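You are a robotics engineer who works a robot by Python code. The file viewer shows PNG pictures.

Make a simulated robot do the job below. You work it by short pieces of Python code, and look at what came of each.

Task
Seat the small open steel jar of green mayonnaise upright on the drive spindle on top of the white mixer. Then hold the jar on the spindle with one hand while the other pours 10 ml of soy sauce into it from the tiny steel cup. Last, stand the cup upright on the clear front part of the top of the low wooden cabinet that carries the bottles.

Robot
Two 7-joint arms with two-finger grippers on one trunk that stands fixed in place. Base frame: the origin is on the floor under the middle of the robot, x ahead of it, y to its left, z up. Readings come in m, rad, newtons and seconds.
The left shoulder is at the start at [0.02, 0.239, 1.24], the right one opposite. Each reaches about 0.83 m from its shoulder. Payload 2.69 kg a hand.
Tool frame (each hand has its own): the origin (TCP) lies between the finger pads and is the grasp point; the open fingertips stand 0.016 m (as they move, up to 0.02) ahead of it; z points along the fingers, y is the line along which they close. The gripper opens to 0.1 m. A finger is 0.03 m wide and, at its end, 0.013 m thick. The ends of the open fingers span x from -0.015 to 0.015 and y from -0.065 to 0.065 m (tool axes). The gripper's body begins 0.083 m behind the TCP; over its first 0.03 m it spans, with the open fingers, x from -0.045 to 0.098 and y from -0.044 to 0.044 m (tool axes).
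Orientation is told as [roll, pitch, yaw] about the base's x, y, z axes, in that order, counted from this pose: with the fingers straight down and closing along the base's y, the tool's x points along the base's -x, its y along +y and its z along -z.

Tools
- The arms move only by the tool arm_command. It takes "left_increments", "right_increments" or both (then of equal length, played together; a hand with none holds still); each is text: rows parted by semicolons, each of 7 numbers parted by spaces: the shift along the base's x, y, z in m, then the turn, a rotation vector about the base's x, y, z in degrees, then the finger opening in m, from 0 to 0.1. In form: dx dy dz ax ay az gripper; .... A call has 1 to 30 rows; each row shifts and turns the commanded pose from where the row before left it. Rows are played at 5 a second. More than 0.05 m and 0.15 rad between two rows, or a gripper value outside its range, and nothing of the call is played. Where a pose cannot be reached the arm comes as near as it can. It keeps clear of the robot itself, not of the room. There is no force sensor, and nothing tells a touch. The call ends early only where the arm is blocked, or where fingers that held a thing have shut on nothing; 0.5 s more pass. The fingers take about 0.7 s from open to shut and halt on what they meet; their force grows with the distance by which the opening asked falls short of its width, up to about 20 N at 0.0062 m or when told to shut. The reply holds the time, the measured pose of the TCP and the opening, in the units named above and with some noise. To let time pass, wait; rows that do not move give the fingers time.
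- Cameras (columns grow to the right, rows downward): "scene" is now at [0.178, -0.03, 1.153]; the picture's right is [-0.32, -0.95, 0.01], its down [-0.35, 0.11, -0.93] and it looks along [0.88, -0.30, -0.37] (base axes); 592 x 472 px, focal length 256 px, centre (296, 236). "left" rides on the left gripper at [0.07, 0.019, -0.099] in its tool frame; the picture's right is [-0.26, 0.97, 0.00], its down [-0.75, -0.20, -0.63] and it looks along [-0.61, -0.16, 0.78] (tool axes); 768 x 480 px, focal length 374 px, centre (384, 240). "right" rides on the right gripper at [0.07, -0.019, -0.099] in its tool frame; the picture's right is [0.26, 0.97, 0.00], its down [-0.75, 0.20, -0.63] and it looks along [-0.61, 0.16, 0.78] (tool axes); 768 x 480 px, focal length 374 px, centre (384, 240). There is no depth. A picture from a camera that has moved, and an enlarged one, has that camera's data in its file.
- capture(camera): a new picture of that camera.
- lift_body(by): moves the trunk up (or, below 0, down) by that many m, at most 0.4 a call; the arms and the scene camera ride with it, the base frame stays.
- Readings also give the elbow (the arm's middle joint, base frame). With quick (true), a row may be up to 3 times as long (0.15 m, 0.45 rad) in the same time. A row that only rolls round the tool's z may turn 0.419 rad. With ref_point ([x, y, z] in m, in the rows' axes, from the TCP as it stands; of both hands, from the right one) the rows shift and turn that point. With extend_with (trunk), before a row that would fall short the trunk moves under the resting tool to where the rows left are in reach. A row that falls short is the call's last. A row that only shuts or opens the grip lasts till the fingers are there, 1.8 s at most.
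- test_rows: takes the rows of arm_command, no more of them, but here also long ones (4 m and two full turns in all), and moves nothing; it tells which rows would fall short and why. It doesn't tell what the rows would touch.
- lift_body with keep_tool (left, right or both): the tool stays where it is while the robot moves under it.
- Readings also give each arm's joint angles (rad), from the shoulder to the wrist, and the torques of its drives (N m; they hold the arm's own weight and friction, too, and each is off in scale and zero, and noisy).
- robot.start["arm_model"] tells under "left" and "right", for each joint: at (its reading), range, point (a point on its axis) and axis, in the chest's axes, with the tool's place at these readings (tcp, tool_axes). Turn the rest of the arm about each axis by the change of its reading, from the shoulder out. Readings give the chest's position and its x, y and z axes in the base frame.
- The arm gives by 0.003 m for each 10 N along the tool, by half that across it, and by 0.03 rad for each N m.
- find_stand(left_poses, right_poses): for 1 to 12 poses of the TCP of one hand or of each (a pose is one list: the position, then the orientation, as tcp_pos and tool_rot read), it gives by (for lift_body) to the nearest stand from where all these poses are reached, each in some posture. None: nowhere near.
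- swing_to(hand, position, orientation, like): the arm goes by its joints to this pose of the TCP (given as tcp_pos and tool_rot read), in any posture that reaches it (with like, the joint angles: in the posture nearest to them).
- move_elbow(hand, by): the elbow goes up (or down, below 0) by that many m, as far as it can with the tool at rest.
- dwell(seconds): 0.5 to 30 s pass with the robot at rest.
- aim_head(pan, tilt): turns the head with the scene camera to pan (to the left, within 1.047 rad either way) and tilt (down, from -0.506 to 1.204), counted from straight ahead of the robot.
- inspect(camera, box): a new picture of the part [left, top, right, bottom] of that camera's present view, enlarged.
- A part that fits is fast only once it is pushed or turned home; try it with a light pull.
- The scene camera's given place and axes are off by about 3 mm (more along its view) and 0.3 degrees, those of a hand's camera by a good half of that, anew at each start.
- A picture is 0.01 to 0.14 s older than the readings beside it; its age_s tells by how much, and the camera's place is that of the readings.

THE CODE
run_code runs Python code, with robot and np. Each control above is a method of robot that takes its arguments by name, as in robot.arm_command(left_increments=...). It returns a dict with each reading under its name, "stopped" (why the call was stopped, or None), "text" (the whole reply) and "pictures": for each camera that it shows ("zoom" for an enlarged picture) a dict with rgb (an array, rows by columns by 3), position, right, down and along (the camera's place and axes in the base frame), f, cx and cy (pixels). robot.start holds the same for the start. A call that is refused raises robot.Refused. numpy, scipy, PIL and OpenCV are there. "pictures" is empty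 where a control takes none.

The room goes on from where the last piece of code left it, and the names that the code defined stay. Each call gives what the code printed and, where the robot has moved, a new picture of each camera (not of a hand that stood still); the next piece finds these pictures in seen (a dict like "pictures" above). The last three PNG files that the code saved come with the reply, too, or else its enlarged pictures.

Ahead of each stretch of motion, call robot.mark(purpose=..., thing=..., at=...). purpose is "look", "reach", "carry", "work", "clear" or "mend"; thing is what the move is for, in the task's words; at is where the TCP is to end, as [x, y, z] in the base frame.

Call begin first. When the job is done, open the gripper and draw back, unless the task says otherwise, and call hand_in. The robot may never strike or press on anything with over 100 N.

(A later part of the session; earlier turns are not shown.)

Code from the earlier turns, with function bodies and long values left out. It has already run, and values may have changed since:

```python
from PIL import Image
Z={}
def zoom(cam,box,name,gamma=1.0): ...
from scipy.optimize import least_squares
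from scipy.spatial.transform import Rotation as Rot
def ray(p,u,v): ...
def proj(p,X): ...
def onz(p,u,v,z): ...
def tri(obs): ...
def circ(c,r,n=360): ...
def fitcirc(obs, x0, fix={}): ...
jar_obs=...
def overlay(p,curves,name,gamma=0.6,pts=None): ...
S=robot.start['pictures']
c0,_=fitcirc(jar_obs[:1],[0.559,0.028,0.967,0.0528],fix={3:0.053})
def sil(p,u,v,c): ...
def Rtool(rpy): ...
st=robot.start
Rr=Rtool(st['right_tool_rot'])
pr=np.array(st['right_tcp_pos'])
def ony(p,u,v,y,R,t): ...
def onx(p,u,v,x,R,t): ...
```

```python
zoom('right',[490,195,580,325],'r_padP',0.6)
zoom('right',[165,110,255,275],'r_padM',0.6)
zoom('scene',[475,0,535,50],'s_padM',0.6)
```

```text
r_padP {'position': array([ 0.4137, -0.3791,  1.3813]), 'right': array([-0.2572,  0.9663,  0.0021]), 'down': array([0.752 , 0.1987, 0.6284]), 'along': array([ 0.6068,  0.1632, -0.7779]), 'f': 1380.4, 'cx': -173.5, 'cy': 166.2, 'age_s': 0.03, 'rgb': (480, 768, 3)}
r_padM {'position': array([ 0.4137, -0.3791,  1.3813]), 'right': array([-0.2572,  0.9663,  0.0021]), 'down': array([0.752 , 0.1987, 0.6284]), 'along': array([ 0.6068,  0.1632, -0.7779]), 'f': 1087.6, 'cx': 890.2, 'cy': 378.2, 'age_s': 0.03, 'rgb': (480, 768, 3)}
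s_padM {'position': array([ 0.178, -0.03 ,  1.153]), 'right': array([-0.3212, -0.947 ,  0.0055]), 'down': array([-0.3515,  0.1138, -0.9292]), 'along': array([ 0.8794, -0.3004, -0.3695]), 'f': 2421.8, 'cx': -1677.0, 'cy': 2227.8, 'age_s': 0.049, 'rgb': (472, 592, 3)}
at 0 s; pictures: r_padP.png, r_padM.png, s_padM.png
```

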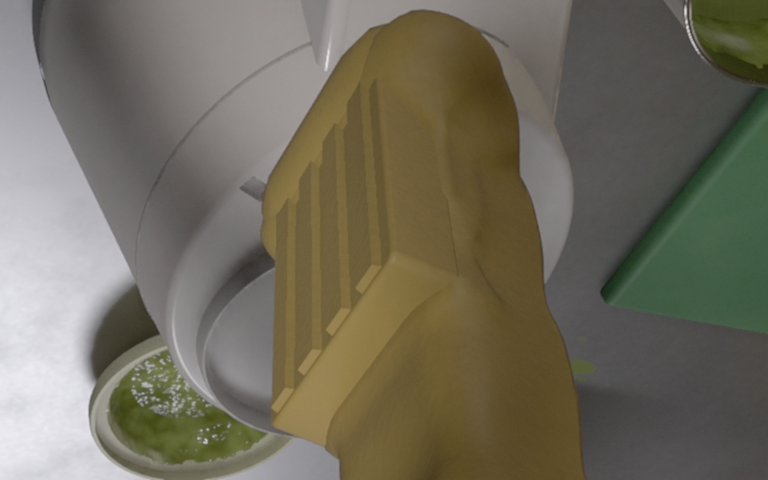

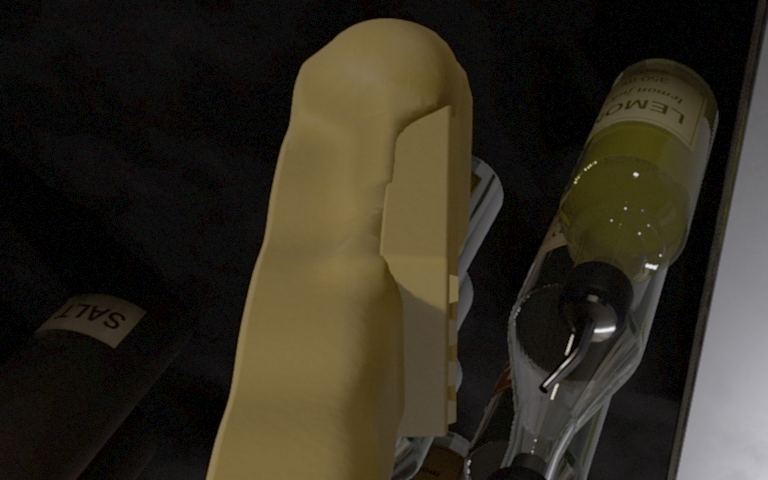

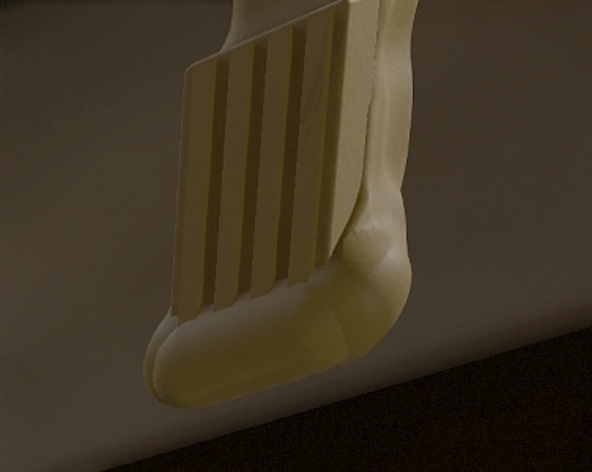

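```python
def intool(p,R,t,mirror=False):
    M=np.diag([1,-1,1.]) if mirror else np.eye(3)
    q=dict(p); q['position']=M@R.T@(p['position']-t)
    for k in('right','down','along'): q[k]=M@R.T@p[k]
    return q
A=intool(Z['r_padP'],Rr,pr);B=intool(Z['r_padM'],Rr,pr,True);C=intool(Z['s_padM'],Rr,pr,True)
print('rear +x',tri([(A,393,252),(B,447,257)]),tri([(A,393,252),(B,447,257),(C,350,-3)]))
print('rear -x',tri([(A,272,427),(B,447,436)]),tri([(A,272,427),(B,447,436),(C,187,68)]))
print('front +x',tri([(A,382,80),(B,449,106)]),tri([(A,382,80),(B,449,106),(C,329,260)]))
print('front -x',tri([(A,277,212),(C,172,315)]))
A0=intool(S['right'],Rr,pr);B0=intool(S['right'],Rr,pr,True)
print('pivot',tri([(A0,583,455),(B0,193,411)]))
print('tip',tri([(A,430,12),(B,388,19)]))

AM=st['arm_model']
def fk(hand,q,chest=None,full=False):
    m=AM[hand]; R=np.eye(3); t=np.zeros(3); pts=[]
    for i in range(7):
        a=np.array(m['axis'][i]);a=a/np.linalg.norm(a);p=np.array(m['point'][i])
        pts.append(R@p+t)
        Ri=Rot.from_rotvec(a*(q[i]-m['at'][i])).as_matrix()
        t=t+R@(p-Ri@p);R=R@Ri
    P=R@np.array(m['tcp'])+t; Rt=R@np.array(m['tool_axes']).T
    cp,cR=chest if chest else (np.array(st['chest position']),np.array(st['chest axes']).T)
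    if full: return cp+cR@P,cR@Rt,np.array([cp+cR@x for x in pts])
    return cp+cR@P,cR@Rt
for h in('left','right'):
    P,R,pts=fk(h,st[h+'_joint angles'],full=True);print(P.round(4),R.round(3),pts.round(3))
```

```text
rear +x (array([ 0.01225164,  0.04139143, -0.02160481]), [0.0, 0.0]) (array([ 0.01388207,  0.04088482, -0.02320199]), [0.0008, 0.0004, 0.0011])
rear -x (array([-0.00736609,  0.04082587, -0.0227461 ]), [0.0, 0.0]) (array([-0.0065569 ,  0.04079167, -0.0232038 ]), [0.0005, 0.0003, 0.0007])
front +x (array([0.0127336 , 0.04859759, 0.00261391]), [0.0001, 0.0001]) (array([0.01308325, 0.04924115, 0.00308685]), [0.0006, 0.0008, 0.0015])
front -x (array([-0.00498088,  0.04765643,  0.00414371]), [0.0001, 0.0001])
pivot (array([ 0.01356323,  0.03074925, -0.07316959]), [0.0002, 0.0002])
tip (array([0.01204954, 0.06029083, 0.01961785]), [0.0001, 0.0001])
[0.4499 0.0062 1.3535] [[-1.    -0.     0.015]
 [-0.     1.     0.004]
 [-0.015  0.004 -1.   ]] [[0.02  0.17  1.239]
 [0.02  0.239 1.239]
 [0.066 0.217 1.322]
 [0.194 0.154 1.499]
 [0.274 0.108 1.538]
 [0.447 0.005 1.558]
 [0.448 0.006 1.503]]
[ 0.4609 -0.3617  1.2905] [[-1.     0.     0.016]
 [ 0.001  1.     0.002]
 [-0.016  0.002 -1.   ]] [[ 0.02  -0.17   1.239]
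 [ 0.02  -0.239  1.239]
 [ 0.057 -0.253  1.327]
 [ 0.168 -0.292  1.522]
 [ 0.264 -0.317  1.533]
 [ 0.458 -0.362  1.495]
 [ 0.459 -0.362  1.44 ]]
at 0 s; pictures: none, as the robot has not moved
```

```python
def zoomavg(cam,box,name,gamma=0.5,n=4,gain=1.0):
    ims=[]
    for i in range(n):
        p=robot.inspect(camera=cam,box=box)['pictures']['zoom'];ims.append(p['rgb'].astype(float))
    p=dict(p);p['rgb']=np.mean(ims,0);Z[name]=p
    Image.fromarray((255*np.clip(gain*p['rgb']/255.,0,1)**gamma).astype(np.uint8)).save(name+'.png')
    print(name,p['f'],p['cx'],p['cy'],np.std(ims,0).mean())
    return p
zoomavg('scene',[345,245,380,273],'s_cup2',0.5,gain=1.5)
zoomavg('left',[178,144,230,186],'l_cup2',0.5,gain=1.5)
zoomavg('right',[358,106,410,154],'r_cup2',0.5,gain=1.5)
```

```text
s_cup2 4104.8 -768.0 -132.0 0.6118445431016709
l_cup2 4272.8 2441.1 1097.1 1.5388476104542166
r_cup2 3738.7 384.0 1340.0 2.4499517877760666
at 0 s; pictures: s_cup2.png, l_cup2.png, r_cup2.png
```

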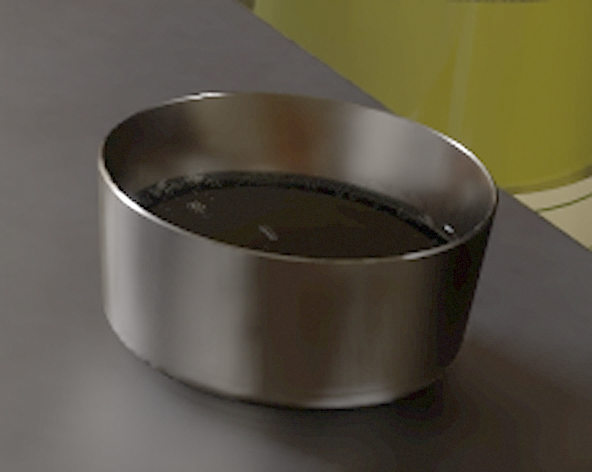

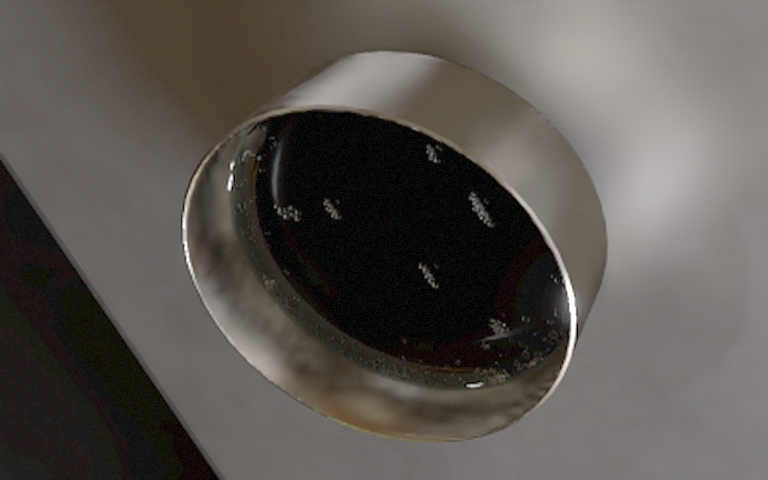

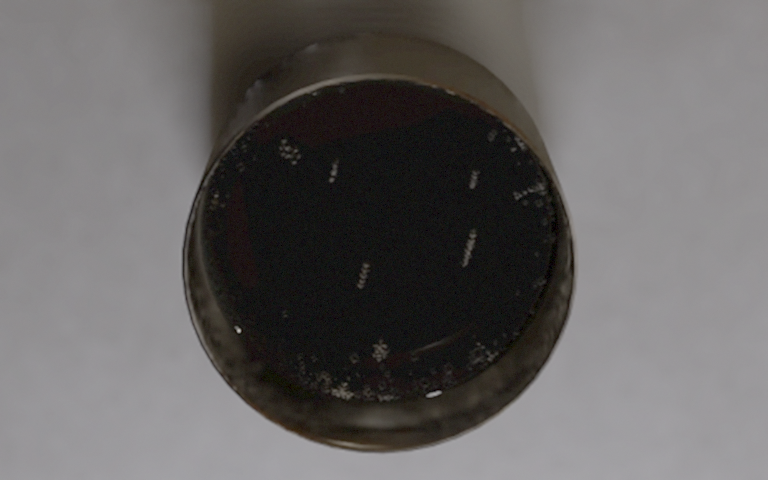

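```python
p=Z['s_cup2']
rim=np.array([(100,160),(108,133),(140,109),(205,94),(280,95),(350,105),(420,126),(470,155),(496,195),(480,226),(440,249),(380,259),(310,259),(240,250),(170,227),(120,195)],float)
cs,e=fitcirc([(p,rim)],[0.6052,-0.3282,0.9104,0.026],fix={3:0.026});print(cs,e)
liq=np.array([(138,192),(170,178),(240,171),(310,176),(370,190),(420,210),(455,232)],float)
for r in (0.024,0.0245,0.025): print('liq',fitcirc([(p,liq)],[*cs[:2],0.899,r],fix={0:cs[0],1:cs[1],3:r}))
for q in [(99,170),(101,240),(105,310),(497,200),(482,270),(464,335)]: print(q,sil(p,*q,cs))
bot=np.array([(125,345),(170,378),(230,398),(320,409),(390,401),(435,380)],float)
print('bot',fitcirc([(p,bot)],[*cs[:2],0.885,0.022],fix={0:cs[0],1:cs[1]}))
for r in (0.02,0.021,0.022,0.023): print('bot',fitcirc([(p,bot[1:-1])],[*cs[:2],0.885,r],fix={0:cs[0],1:cs[1],3:r}))
p=Z['l_cup2']
rim=np.array([(184,235),(195,175),(235,131),(320,108),(400,122),(480,162),(540,225),(574,320),(555,385),(500,428),(430,441),(340,425),(260,375),(205,305)],float)
cl,e=fitcirc([(p,rim)],[0.6052,-0.3282,0.9104,0.026],fix={3:0.026});print(cl,e)
liq=np.array([(229,190),(238,250),(275,305),(330,352),(400,381),(475,389),(530,370)],float)
for r in (0.024,0.0245,0.025): print('liq',fitcirc([(p,liq)],[*cl[:2],0.899,r],fix={0:cl[0],1:cl[1],3:r}))
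bot=np.array([(345,58),(400,51),(470,68),(540,110),(590,175),(607,240)],float)
print('bot',fitcirc([(p,bot)],[*cl[:2],0.885,0.022],fix={0:cl[0],1:cl[1]}))
for a,b in [((428,274),(364,276)),((480,209),(469,247)),((332,209),(333,171)),((288,213),(289,151)),((498,328),(380,350))]:
    print(tri([(Z['l_cup2'],*a),(Z['r_cup2'],*b)]))
p=Z['r_cup2']
rim=np.array([(184,265),(200,190),(250,122),(310,86),(380,76),(460,95),(530,150),(565,215),(574,270),(550,355),(480,422),(380,451),(290,430),(215,360)],float)
cr,e=fitcirc([(p,rim)],[0.6052,-0.3282,0.9104,0.026],fix={3:0.026});print(cr,e)
liq=np.array([(205,260),(237,330),(285,378),(350,401),(433,397),(500,358),(543,290)],float)
print('liq',fitcirc([(p,liq)],[*cr[:2],0.899,0.0245],fix={0:cr[0],1:cr[1]}))
```

```text
[ 0.6054 -0.3282  0.9104  0.026 ] 0.12
liq (array([ 0.6054, -0.3282,  0.8992,  0.024 ]), np.float64(0.22))
liq (array([ 0.6054, -0.3282,  0.8989,  0.0245]), np.float64(0.18))
liq (array([ 0.6054, -0.3282,  0.8986,  0.025 ]), np.float64(0.17))
(99, 170) (0.0259, 0.9078)
(101, 240) (0.0247, 0.8972)
(105, 310) (0.0233, 0.8865)
(497, 200) (0.0262, 0.9107)
(482, 270) (0.0255, 0.9001)
(464, 335) (0.0243, 0.89)
bot (array([ 0.6054, -0.3282,  0.8869,  0.0228]), np.float64(0.07))
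bot (array([ 0.6054, -0.3282,  0.8851,  0.02  ]), np.float64(0.28))
bot (array([ 0.6054, -0.3282,  0.8857,  0.021 ]), np.float64(0.18))
bot (array([ 0.6054, -0.3282,  0.8864,  0.022 ]), np.float64(0.11))
bot (array([ 0.6054, -0.3282,  0.887 ,  0.023 ]), np.float64(0.06))
[ 0.6061 -0.3257  0.91    0.026 ] 0.17
liq (array([ 0.6061, -0.3257,  0.899 ,  0.024 ]), np.float64(0.38))
liq (array([ 0.6061, -0.3257,  0.8982,  0.0245]), np.float64(0.47))
liq (array([ 0.6061, -0.3257,  0.8973,  0.025 ]), np.float64(0.58))
bot (array([ 0.6061, -0.3257,  0.8868,  0.0233]), np.float64(0.08))
(array([ 0.61289948, -0.32765203,  0.89626554]), [0.0006, 0.0006])
(array([ 0.60553041, -0.31499188,  0.896184  ]), [0.0004, 0.0004])
(array([ 0.60015381, -0.33532625,  0.89600627]), [0.0004, 0.0004])
(array([ 0.59904079, -0.34165166,  0.89605013]), [0.0003, 0.0003])
(array([ 0.62309003, -0.3227833 ,  0.89585362]), [0.0003, 0.0003])
[ 0.6095 -0.3267  0.9028  0.026 ] 0.2
liq (array([ 0.6095, -0.3267,  0.8934,  0.0236]), np.float64(0.18))
at 0 s; pictures: none, as the robot has not moved
```

```python
from scipy.spatial.transform import Slerp
r=robot.capture(camera='scene'); print(r.keys()); print(r['text'])
def Rhead(h,th,up=False):
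    h=np.radians(h);th=np.radians(th)
    f=np.array([np.cos(h),np.sin(h),0]);zz=np.array([0,0,1.])
    z=f*np.sin(th)-zz*np.cos(th); x=-f*np.cos(th)-zz*np.sin(th)
    if up:x=-x
    return np.stack([x,np.cross(z,x),z],1)
def rpy(R): return Rot.from_matrix(R@np.diag([-1.,1,-1])).as_euler('xyz')
def rows(poses,start):
    P,R=start[0],start[1];out=[]
    for p,Rn,g in poses:
        d=p-P;a=np.degrees(Rot.from_matrix(Rn@R.T).as_rotvec())
        out.append(' '.join(f'{v:.5f}' for v in [*d,*a,g]));P,R=p,Rn
    return '; '.join(out)
def steps(poses,start):
    P,R=start[0],start[1];m=[0,0]
    for p,Rn,g in poses:
        m=[max(m[0],np.linalg.norm(p-P)),max(m[1],Rot.from_matrix(Rn@R.T).magnitude())];P,R=p,Rn
    return np.round(m,4)
Ry=Rot.from_rotvec([0,0.0167,0]).as_matrix()
def fk2(h,q):
    P,R,pts=fk(h,q,full=True);return Ry@P,Ry@R,pts@Ry.T
def ik(h,P,R,q0,w=0.02):
    lo,hi=np.array(AM[h]['range']).T
    def res(q):
        p,r,_=fk2(h,q)
        return np.r_[(p-P)*10,Rot.from_matrix(r@R.T).as_rotvec()*2,w*(q-q0)]
    s=least_squares(res,np.clip(q0,lo+0.051,hi-0.051),bounds=(lo+0.05,hi-0.05))
    return s.x,np.linalg.norm(s.fun[:6])
cmd={h:[np.array(st[h+'_tcp_pos']),Rtool([0,0,0]),0.1] for h in('left','right')}
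JAR=np.array([0.558,0.0272]);RING=np.array([0.6742,-0.139])
def fw(h): return np.array([np.cos(np.radians(h)),np.sin(np.radians(h)),0])
hg=-25
Pg=np.r_[JAR,0.947]-0.019*fw(hg);Rg=Rhead(hg,90,True)
Ppre=Pg-0.06*fw(hg)+[0,0,0.02]
Ps=np.r_[RING,1.141]-0.019*fw(-55);Rs=Rhead(-55,90,True)
def ease(n,a=0.2):
    v=np.ones(n);k=max(1,int(n*a));ramp=(np.arange(k)+1)/(k+1);v[:k]=ramp;v[-k:]=np.minimum(v[-k:],ramp[::-1])
    return np.cumsum(v)/v.sum()
def bez(pts,s):
    pts=[np.array(p,float) for p in pts]
    while len(pts)>1: pts=[a*(1-s)+b*s for a,b in zip(pts[:-1],pts[1:])]
    return pts[0]
for sgn in (1,-1):
    rv=Rot.from_matrix(Rg@cmd['left'][1].T).as_rotvec();ang=np.linalg.norm(rv)
    if sgn<0: rv=rv/ang*(ang-2*np.pi)
    path=[(bez([cmd['left'][0],[0.47,0.05,1.1],Ppre],s),Rot.from_rotvec(rv*s).as_matrix()@cmd['left'][1],0.1) for s in ease(30,0.14)]
    print(sgn,np.degrees(rv),steps(path,cmd['left']))
    print(robot.test_rows(left_increments=rows(path,cmd['left']))['text'])
    q=np.array(st['left_joint angles'])
    for i,(p,R,g) in enumerate(path+[(Pg,Rg,0),(Pg+[0,0,0.1],Rg,0),(Pg+[0,0,0.22],Rg,0),(Ps,Rs,0)]):
        q,e=ik('left',p,R,q)
        if i%4==1 or i>29: print(i,q.round(2),round(e,3),fk2('left',q)[2][[3,5]].round(2).tolist())
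```

```text
dict_keys(['stopped', 'text', 'taken', 'pictures'])
taken
1 [-113.44377621   25.1498797   113.44377621] [0.0183 0.109 ]
every row is in reach
1 [ 2.65 -0.19  0.5   1.   -0.05 -1.59  0.57] 0.0 [[0.22, 0.16, 1.5], [0.48, 0.02, 1.54]]
5 [ 2.68 -0.03  0.48  1.37  0.11 -1.21  0.7 ] 0.0 [[0.21, 0.22, 1.51], [0.48, 0.08, 1.47]]
9 [ 2.62  0.17  0.46  1.71  0.29 -0.77  0.73] 0.0 [[0.23, 0.28, 1.5], [0.46, 0.15, 1.37]]
13 [ 2.42  0.47  0.57  1.96  0.44 -0.32  0.63] 0.0 [[0.26, 0.37, 1.44], [0.43, 0.19, 1.27]]
17 [1.81 0.86 1.06 2.11 0.36 0.13 0.55] 0.0 [[0.27, 0.47, 1.27], [0.39, 0.21, 1.17]]
21 [ 0.96  0.91  1.73  2.14 -0.17  0.38  0.86] 0.0 [[0.22, 0.47, 1.11], [0.35, 0.21, 1.07]]
25 [ 0.4   0.69  2.13  2.06 -0.66  0.5   1.19] 0.0 [[0.15, 0.43, 1.0], [0.31, 0.17, 1.0]]
29 [ 0.23  0.54  2.25  1.99 -0.89  0.54  1.36] 0.0 [[0.12, 0.38, 0.96], [0.3, 0.15, 0.97]]
30 [ 0.33  0.4   2.27  1.75 -0.94  0.44  1.41] 0.0 [[0.15, 0.34, 0.95], [0.36, 0.12, 0.95]]
31 [ 0.55  0.51  2.16  2.   -0.52  0.7   1.18] 0.0 [[0.2, 0.37, 0.99], [0.36, 0.12, 1.05]]
32 [ 0.82  0.53  2.17  2.17 -0.15  0.97  1.01] 0.0 [[0.26, 0.38, 1.05], [0.36, 0.12, 1.17]]
33 [ 1.29  0.19  1.75  1.17  0.04 -0.    1.21] 0.001 [[0.35, 0.27, 1.15], [0.55, 0.04, 1.14]]
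-1 [ 138.04336384  -30.60347698 -138.04336384] [0.0183 0.1326]
left hand would fall short: row 25, 26, 27, 28, 29 (row 25: the arm would meet the robot's body; short by 0.005 m and 0.052 rad; another posture of the arm reaches the last pose; with extend_with the robot looks for a place from which the rows are in reach)
1 [ 2.64 -0.23  0.5   0.96 -0.12 -1.64  0.49] 0.0 [[0.22, 0.15, 1.5], [0.47, -0.0, 1.54]]
5 [ 2.7  -0.34  0.51  1.21 -0.33 -1.45  0.28] 0.0 [[0.2, 0.12, 1.49], [0.44, -0.05, 1.46]]
9 [ 2.65 -0.35  0.69  1.51 -0.85 -1.3   0.35] 0.0 [[0.21, 0.11, 1.49], [0.39, -0.08, 1.36]]
13 [ 2.47 -0.35  0.79  1.77 -1.45 -1.38  0.51] 0.0 [[0.25, 0.11, 1.45], [0.34, -0.08, 1.24]]
17 [ 2.2  -0.35  0.73  1.97 -2.   -1.63  0.52] 0.0 [[0.3, 0.11, 1.39], [0.3, -0.04, 1.13]]
21 [ 1.96 -0.35  0.5   2.05 -2.52 -1.82  0.35] 0.0 [[0.33, 0.11, 1.32], [0.28, 0.03, 1.04]]
25 [ 1.84 -0.35  0.31  2.04 -2.81 -1.83  0.06] 0.324 [[0.34, 0.12, 1.29], [0.28, 0.08, 1.0]]
29 [ 1.84 -0.35  0.32  2.04 -2.81 -1.75 -0.15] 0.701 [[0.34, 0.12, 1.29], [0.28, 0.07, 1.0]]
30 [ 1.8  -0.35  0.31  1.79 -2.81 -1.54 -0.23] 0.737 [[0.34, 0.12, 1.27], [0.34, 0.05, 0.98]]
31 [ 2.11 -0.35  0.37  2.01 -2.81 -1.5  -0.17] 0.592 [[0.31, 0.12, 1.36], [0.33, 0.06, 1.07]]
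32 [ 2.49 -0.35  0.41  2.16 -2.81 -1.31 -0.08] 0.47 [[0.25, 0.12, 1.46], [0.33, 0.07, 1.18]]
33 [ 1.3   0.19  1.75  1.17 -2.81  0.01 -2.21] 0.002 [[0.35, 0.27, 1.15], [0.55, 0.04, 1.14]]
at 0 s; pictures: scene
```

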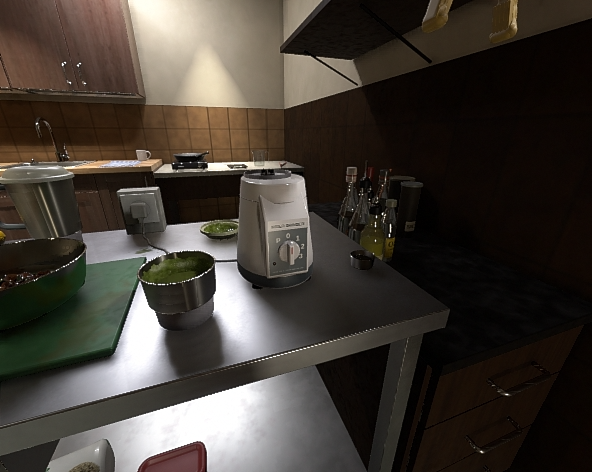

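```python
last={}
def go(left=None,right=None,**kw):
    a={}
    if left: a['left_increments']=rows(left,cmd['left'])
    if right: a['right_increments']=rows(right,cmd['right'])
    r=robot.arm_command(**a,**kw)
    if left: cmd['left']=list(left[-1])
    if right: cmd['right']=list(right[-1])
    last.clear();last.update(r)
    print(r['text']);print('stopped',r['stopped'])
    for h in('left','right'):
        print(h,'err',(np.array(r[h+'_tcp_pos'])-cmd[h][0]).round(4),Rot.from_matrix(Rtool(r[h+'_tool_rot'])@cmd[h][1].T).as_rotvec().round(4))
    return r
def path_to(h,P,R,g,n,via=[],a=0.2,start=None):
    P0,R0,g0=start or cmd[h]
    rv=Rot.from_matrix(R@R0.T).as_rotvec()
    return [(bez([P0,*via,P],s),Rot.from_rotvec(rv*s).as_matrix()@R0,g) for s in ease(n,a)]
Ppre=Pg-0.06*fw(hg)+[0,0,0.012]
pl=path_to('left',Ppre,Rg,0.1,24,via=[[0.45,0.06,1.08]],a=0.14)
print(steps(pl,cmd['left']))
t=robot.test_rows(left_increments=rows(pl,cmd['left']))['text'];print(t)
if t.startswith('every'):
    robot.mark(purpose='reach',thing='small open steel jar of green mayonnaise',at=Pg.round(3).tolist())
    go(left=pl)
```

```text
[0.0245 0.135 ]
every row is in reach
time_s: 6.2
left_tcp_pos: [0.4845, 0.0585, 0.958]
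left_tool_rot: [0.049, 1.567, 2.757]
left_opening: 0.1
left_joint angles: [0.065, 0.401, 2.454, 1.977, -0.778, 0.384, 1.093]
left_joint torques: [7.09, 1.04, 2.36, 6.63, -0.26, -0.42, -0.02]
left_elbow: [0.0646, 0.3483, 0.9369]
right_tcp_pos: [0.4829, -0.3594, 1.2831]
right_tool_rot: [0.001, 0.002, -0.002]
right_opening: 0.1
right_joint angles: [2.752, 0.147, -0.201, 1.353, -0.052, -1.365, -0.232]
right_joint torques: [13.16, -3.42, 0.55, -5.38, -0.15, -0.05, 0.06]
right_elbow: [0.1688, -0.2931, 1.5236]
left joints allow a turn about the tool's z of: [6.109, -2.094]
trunk travel left (down, up): [-0.466, 0.224]
chest position: [0.0215, 0.0012, 1.2391]
chest axes: [[0.9999, 0.0, -0.0172], [0.0, 1.0, 0.0], [0.0172, 0.0, 0.9999]]
head pan, tilt: [-0.326, 0.361]
stopped None
left err [-0.0019 -0.0021 -0.001 ] [0.0014 0.0035 0.0027]
right err [-0.0002  0.0013  0.0006] [ 0.001  0.002 -0.002]
at 6 s; pictures: scene, left
```

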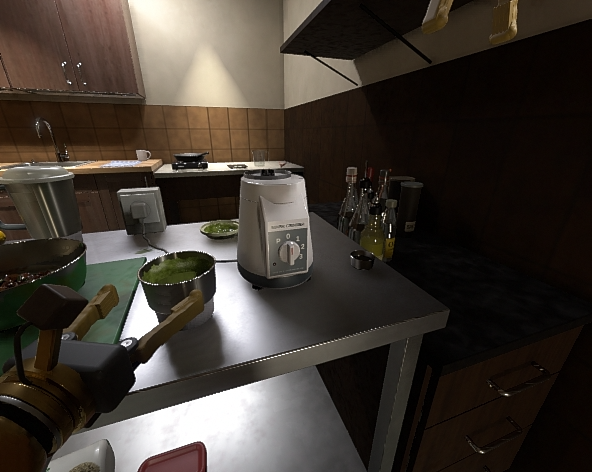

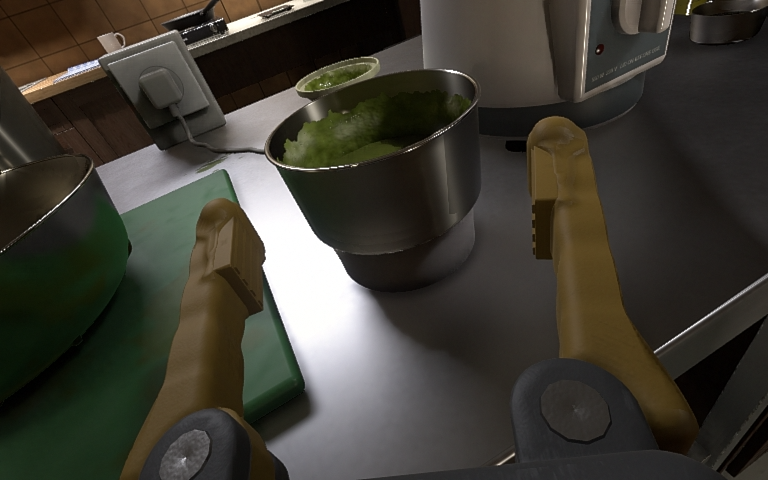

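```python
zoomavg('left',[250,55,500,300],'l_j3',0.6,n=2)
zoomavg('scene',[0,240,230,440],'s_j3',0.6,n=2)
print({k:v for k,v in Z['l_j3'].items() if k!='rgb'})
print({k:v for k,v in seen['left'].items() if k!='rgb'})
```

```text
l_j3 732.5 401.6 362.4 0.7639539930555556
s_j3 605.5 698.6 -9.4 0.4001338467704993
{'position': array([0.3874, 0.0849, 1.0294]), 'right': array([-0.4059, -0.8769, -0.2576]), 'down': array([-0.4895,  0.4466, -0.7489]), 'along': array([ 0.7718, -0.1778, -0.6105]), 'f': 732.5, 'cx': 401.6, 'cy': 362.4, 'age_s': 0.029}
{'position': array([0.3874, 0.0849, 1.0294]), 'right': array([-0.4059, -0.8769, -0.2576]), 'down': array([-0.4895,  0.4466, -0.7489]), 'along': array([ 0.7718, -0.1778, -0.6105]), 'f': 373.9, 'cx': 384.0, 'cy': 240.0, 'age_s': 0.029}
at 6 s; pictures: l_j3.png, s_j3.png
```

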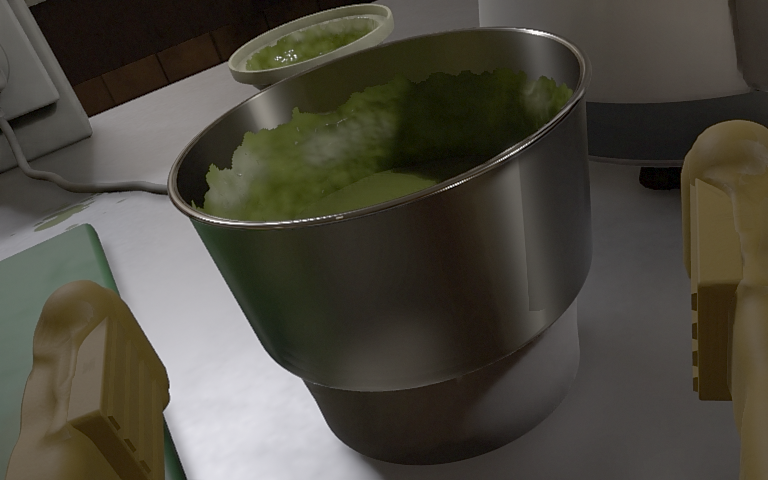

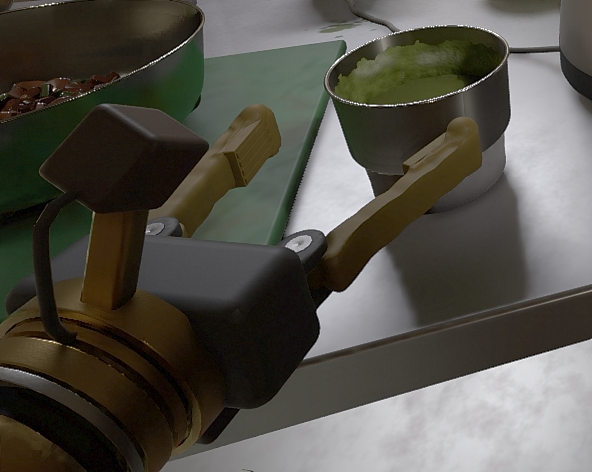

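```python
p=Z['l_j3']
rim=np.array([(171,188),(185,152),(230,112),(300,73),(380,46),(450,32),(520,30),(565,42),(587,72),(570,107),(520,146),(460,179),(400,201),(320,222),(250,226),(195,214)],float)
cj,e=fitcirc([(p,rim)],[0.558,0.027,0.968,0.0524],fix={3:0.0524});print(cj,e)
for q in [(193,222),(230,290),(270,355),(586,100),(590,180),(591,255),(303,380),(328,425),(577,300),(579,360)]: print(q,sil(p,*q,cj))
print('base',fitcirc([(p,np.array([(335,435),(370,457),(420,465),(480,456),(535,429),(570,390)],float))],[*cj[:2],0.884,0.042],fix={0:cj[0],1:cj[1]}))
Pl=np.array(last['left_tcp_pos']);Rl=Rtool(last['left_tool_rot'])
print('jar in tool',Rl.T@(cj[:3]-Pl), 'cam',Rl.T@(p['position']-Pl))
for q in [(99,413),(699,287),(109,316),(695,180)]: print('pad',q,onx(p,*q,0.0125,Rl,Pl))
for q in [(185,453),(575,411)]: print('pivot',q,onx(seen['left'],*q,0.0135,Rl,Pl))
A=intool(p,Rl,Pl);B=intool(p,Rl,Pl,True)
print(tri([(A,699,287),(B,99,413)]),tri([(A,695,180),(B,109,316)]))
print(fitcirc([(p,rim)]+jar_obs[1:],[0.558,0.027,0.968,0.0524]))
print(fitcirc([(p,rim)]+jar_obs,[0.558,0.027,0.968,0.0524]))
print('cup',onz(seen['left'],727,8,0.909))
```

```text
[0.5612 0.0316 0.967  0.0524] 0.28
(193, 222) (0.0509, 0.9594)
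(230, 290) (0.0502, 0.9385)
(270, 355) (0.0482, 0.9146)
(586, 100) (0.0514, 0.9593)
(590, 180) (0.0503, 0.9385)
(591, 255) (0.0483, 0.9158)
(303, 380) (0.0428, 0.9008)
(328, 425) (0.0416, 0.8808)
(577, 300) (0.043, 0.9004)
(579, 360) (0.0411, 0.8773)
base (array([0.5612, 0.0316, 0.8823, 0.0416]), np.float64(0.21))
jar in tool [ 0.00930816 -0.00781182  0.08086924] cam [ 0.07102019  0.01685122 -0.09947612]
pad (99, 413) [ 0.0125 -0.0441 -0.0218]
pad (699, 287) [ 0.0125  0.0399 -0.0218]
pad (109, 316) [ 0.0125 -0.0518  0.0051]
pad (695, 180) [0.0125 0.0474 0.0049]
pivot (185, 453) [ 0.0135 -0.0338 -0.0727]
pivot (575, 411) [ 0.0135  0.0296 -0.0734]
(array([ 0.01903944,  0.03730432, -0.03050443]), [0.0, 0.0]) (array([ 0.01915827,  0.0439774 , -0.00685799]), [0.0, 0.0])
(array([0.5597, 0.0286, 0.9663, 0.0527]), np.float64(1.71))
(array([0.5597, 0.0281, 0.9668, 0.0528]), np.float64(1.66))
cup [ 0.60895361 -0.31188918  0.909     ]
at 6 s; pictures: none, as the robot has not moved
```

```python
H={'pre':dict(last)}; H['pre_seen']=dict(seen)
P0=cmd['left'][0]
corr=Rg@np.array([0,-0.0057,0])+np.array([0,0,-0.015])
Pg=P0+corr+0.0625*fw(hg)
pl=path_to('left',Pg,Rg,0.1,10,via=[P0+corr+0.012*fw(hg),P0+corr+0.03*fw(hg),P0+corr+0.055*fw(hg)],a=0.3)
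robot.mark(purpose='reach',thing='small open steel jar of green mayonnaise',at=Pg.round(3).tolist())
go(left=pl)
zoomavg('scene',[90,235,240,365],'s_j4',0.6,n=2)
zoomavg('right',[570,90,740,230],'r_j4',0.6,n=2)
```

```text
time_s: 8.7
left_tcp_pos: [0.5432, 0.0377, 0.9441]
left_tool_rot: [0.018, 1.568, 2.724]
left_opening: 0.1
left_joint angles: [0.34, 0.408, 2.25, 1.737, -0.949, 0.449, 1.443]
left_joint torques: [10.49, 0.5, 3.94, 5.57, -0.36, -0.09, 0.04]
left_elbow: [0.1419, 0.3444, 0.9543]
right_tcp_pos: [0.483, -0.3593, 1.2831]
right_tool_rot: [0.001, 0.002, -0.002]
right_opening: 0.1
right_joint angles: [2.752, 0.147, -0.201, 1.349, -0.052, -1.368, -0.232]
right_joint torques: [13.05, -3.48, 0.78, -5.69, -0.05, -0.08, 0.07]
right_elbow: [0.1688, -0.2931, 1.5236]
left joints allow a turn about the tool's z of: [6.109, -2.269]
trunk travel left (down, up): [-0.466, 0.224]
chest position: [0.0213, -0.0004, 1.2391]
chest axes: [[0.9999, 0.0, -0.0173], [0.0, 1.0, 0.0], [0.0173, 0.0, 0.9999]]
head pan, tilt: [-0.326, 0.361]
stopped None
left err [-0.0023 -0.0016  0.0001] [0.0011 0.0026 0.0007]
right err [-0.0001  0.0014  0.0006] [ 0.001  0.002 -0.002]
s_j4 931.5 771.6 3.6 0.4023252595816155
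r_j4 1281.8 -545.1 514.3 0.6945357711226852
at 9 s; pictures: scene, left, s_j4.png, r_j4.png
```

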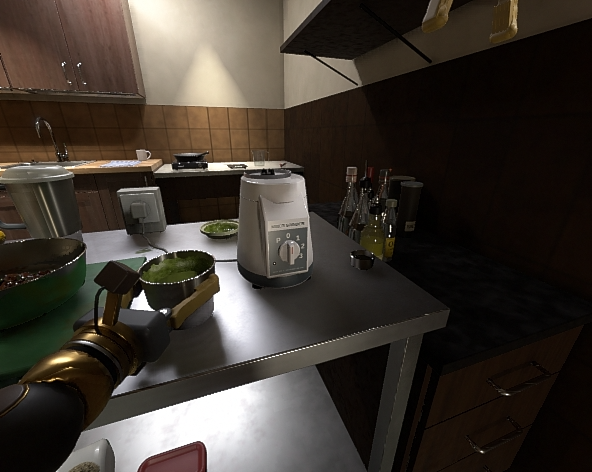

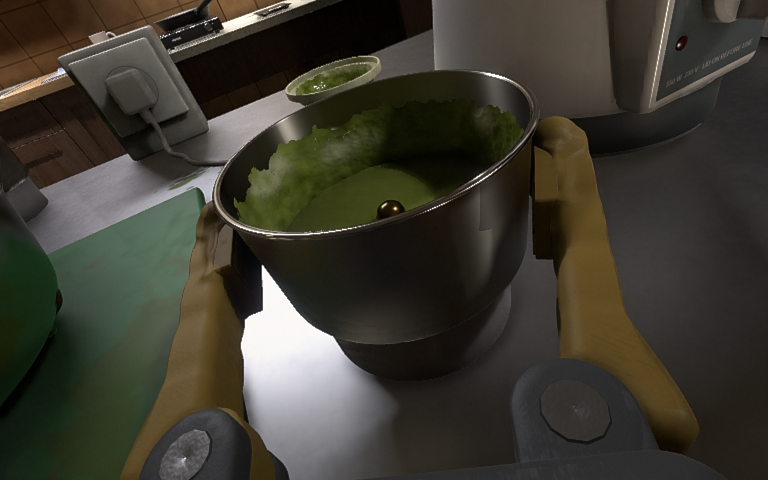

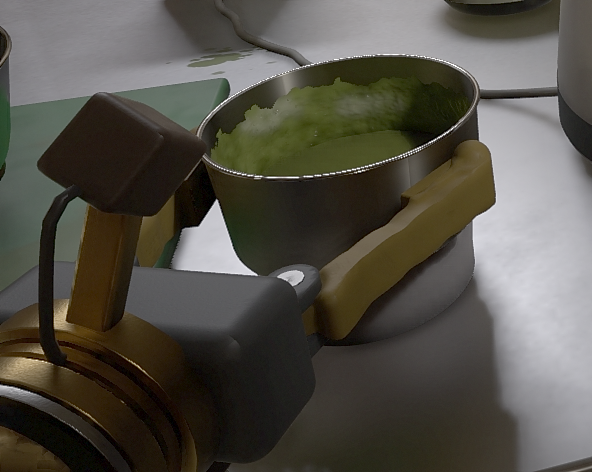

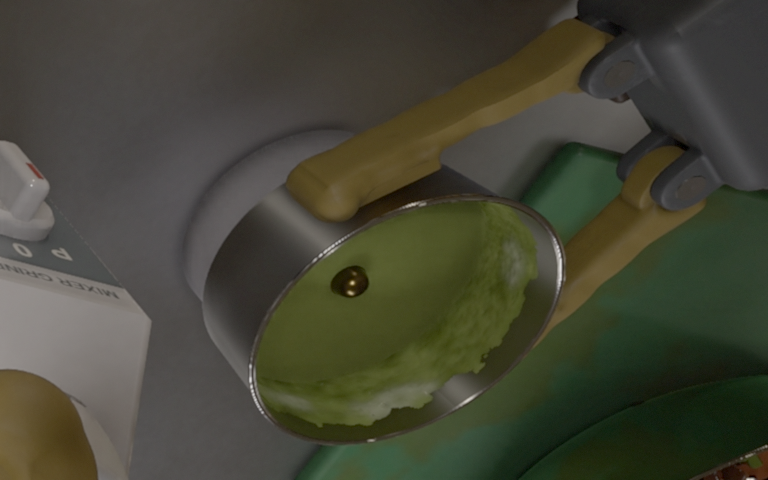

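```python
H['g']=dict(last);H['g_seen']=dict(seen)
p=zoomavg('left',[200,60,560,390],'l_j5',0.6,n=2)
Pl=np.array(last['left_tcp_pos']);Rl=Rtool(last['left_tool_rot'])
print('cam',Rl.T@(p['position']-Pl))
rimL=np.array([(215,197),(228,162),(270,124),(330,94),(400,75),(460,71),(510,82),(536,112),(520,148),(480,180),(430,205),(380,223),(320,235),(270,233),(230,218)],float)
cj2,e=fitcirc([(seen['left'],rimL)],[0.558,0.027,0.968,0.0524],fix={3:0.0524});print(cj2,e,Rl.T@(cj2[:3]-Pl))
overlay(Z['s_j4'],[circ(c0[:3],0.053)],'o1')
overlay(p,[circ(cj2[:3],0.0524,720),circ([*cj2[:2],cj2[2]-0.0847],0.0416,720)],'o2')
# nut seen from the right camera, before and now, in plain pixels
def plain(p,u,v,f=373.9,c=(384,240)): return np.round([c[0]+(u-p['cx'])*f/p['f'],c[1]+(v-p['cy'])*f/p['f']],2)
print(plain(Z['r_jar'],346,234),plain(Z['r_j4'],350,282))
```

```text
l_j5 543.8 389.8 261.8 0.63626708984375
cam [ 0.07102341  0.01849053 -0.09869608]
[0.5619 0.0296 0.968  0.0524] 0.64 [ 0.02395689 -0.0005456   0.02030467]
[645.91 171.07] [645.1  172.24]
at 9 s; pictures: l_j5.png, o1.png, o2.png
```

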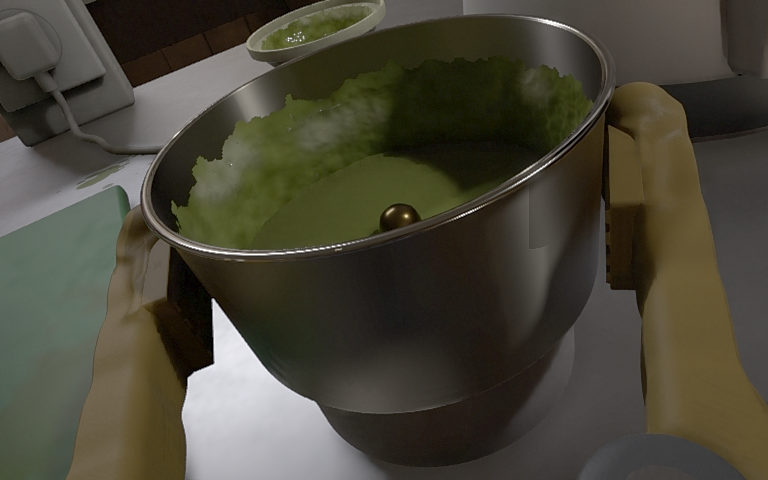

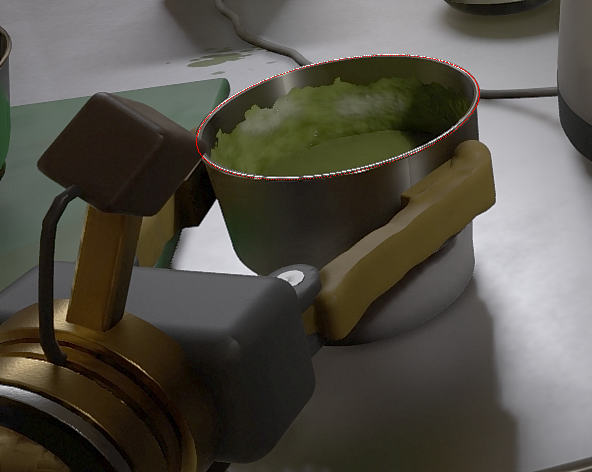

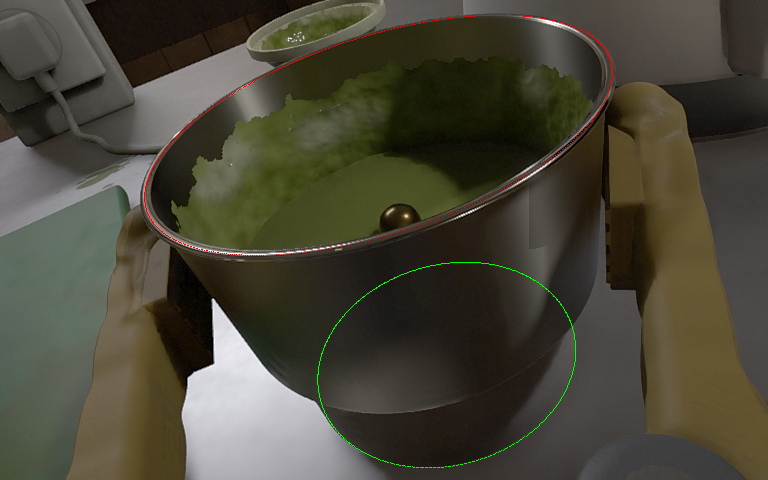

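```python
go(left=[(Pg,Rg,0.088)])
p=zoomavg('left',[200,60,560,390],'l_j6',0.6,n=2)
overlay(p,[circ(cj2[:3],0.0524,720),circ([*cj2[:2],cj2[2]-0.0847],0.0416,720)],'o2')
zoomavg('right',[570,90,740,230],'r_j5',0.6,n=2)
```

```text
time_s: 9.2
left_tcp_pos: [0.5435, 0.0377, 0.9442]
left_tool_rot: [0.099, 1.566, 2.807]
left_opening: 0.0996
left_joint angles: [0.342, 0.408, 2.25, 1.735, -0.948, 0.447, 1.445]
left_joint torques: [9.9, 0.41, 5.05, 5.65, -0.44, -0.01, 0.06]
left_elbow: [0.1419, 0.3444, 0.9543]
right_tcp_pos: [0.4828, -0.3595, 1.2832]
right_tool_rot: [0.003, 0.002, -0.002]
right_opening: 0.1
right_joint angles: [2.752, 0.147, -0.201, 1.349, -0.052, -1.368, -0.232]
right_joint torques: [13.15, -3.72, 0.56, -5.39, -0.1, -0.06, 0.1]
right_elbow: [0.1683, -0.2925, 1.5211]
left joints allow a turn about the tool's z of: [6.109, -2.269]
trunk travel left (down, up): [-0.466, 0.224]
chest position: [0.0211, -0.0006, 1.2391]
chest axes: [[0.9999, 0.0, -0.0171], [0.0, 1.0, 0.0001], [0.0171, -0.0001, 0.9999]]
head pan, tilt: [-0.326, 0.361]
stopped None
left err [-0.002  -0.0016  0.0002] [0.0016 0.0045 0.0027]
right err [-0.0003  0.0012  0.0007] [ 0.003  0.002 -0.002]
l_j6 543.8 389.8 261.8 0.7804194697627315
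r_j5 1281.8 -545.1 514.3 0.4187201605902778
at 9 s; pictures: scene, left, l_j6.png, o2.png, r_j5.png
```

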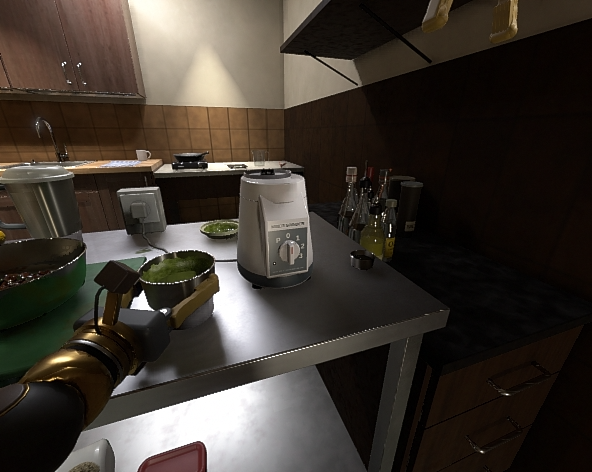

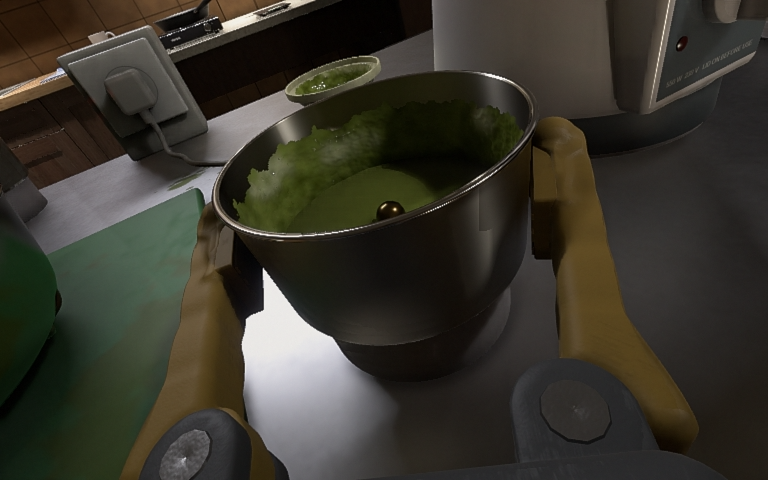

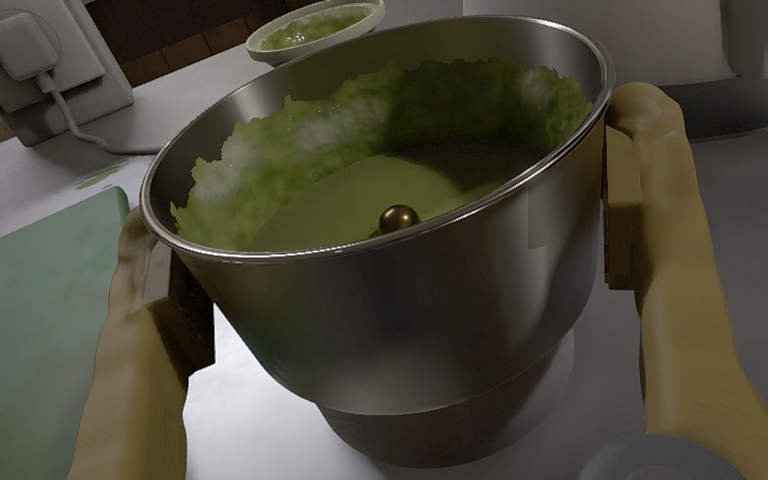

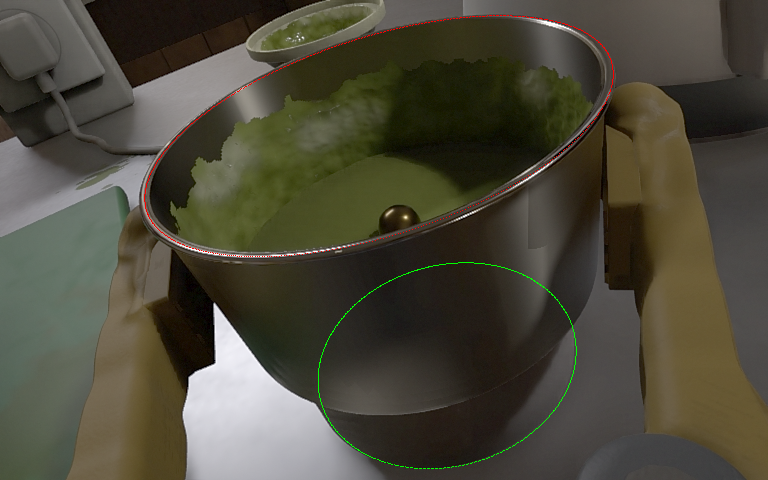

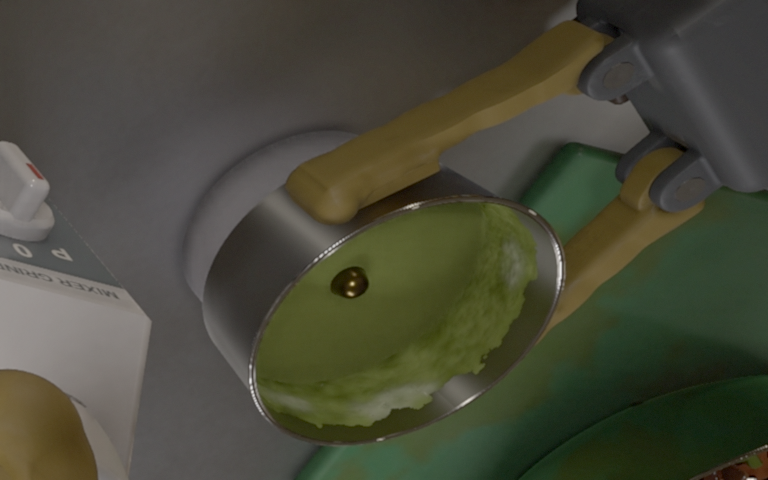

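```python
H['c']=dict(last);H['c_seen']=dict(seen)
robot.mark(purpose='carry',thing='small open steel jar of green mayonnaise',at=[0.663,-0.123,1.139])
go(left=path_to('left',Pg+[0,0,0.015],Rg,0.088,4,a=0.3))
p=zoomavg('left',[200,60,560,390],'l_j7',0.6,n=2)
zoomavg('scene',[90,225,240,355],'s_j5',0.6,n=2)
```

```text
time_s: 10.6
left_tcp_pos: [0.5443, 0.0365, 0.9609]
left_tool_rot: [0.245, 1.565, 2.956]
left_opening: 0.0996
left_joint angles: [0.386, 0.435, 2.215, 1.778, -0.857, 0.497, 1.395]
left_joint torques: [12.3, -0.3, 5.72, 7.01, -0.9, -0.37, 0.04]
left_elbow: [0.1504, 0.3528, 0.9654]
right_tcp_pos: [0.4832, -0.3593, 1.2831]
right_tool_rot: [0.001, 0.002, -0.002]
right_opening: 0.1
right_joint angles: [2.752, 0.147, -0.201, 1.349, -0.052, -1.368, -0.232]
right_joint torques: [13.28, -3.93, 0.86, -5.39, -0.06, -0.07, 0.1]
right_elbow: [0.1673, -0.2929, 1.5219]
left joints allow a turn about the tool's z of: [6.109, -2.269]
trunk travel left (down, up): [-0.466, 0.224]
chest position: [0.0216, -0.0004, 1.2391]
chest axes: [[0.9998, 0.0, -0.0175], [0.0, 1.0, 0.0], [0.0175, 0.0, 0.9998]]
head pan, tilt: [-0.326, 0.361]
stopped None
left err [-0.0012 -0.0028  0.0019] [0.0011 0.0057 0.0057]
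right err [0.0001 0.0014 0.0006] [ 0.001  0.002 -0.002]
l_j7 543.8 389.8 261.8 0.7343438042534722
s_j5 931.5 771.6 39.9 0.40163037772942434
at 11 s; pictures: scene, left, l_j7.png, s_j5.png
```

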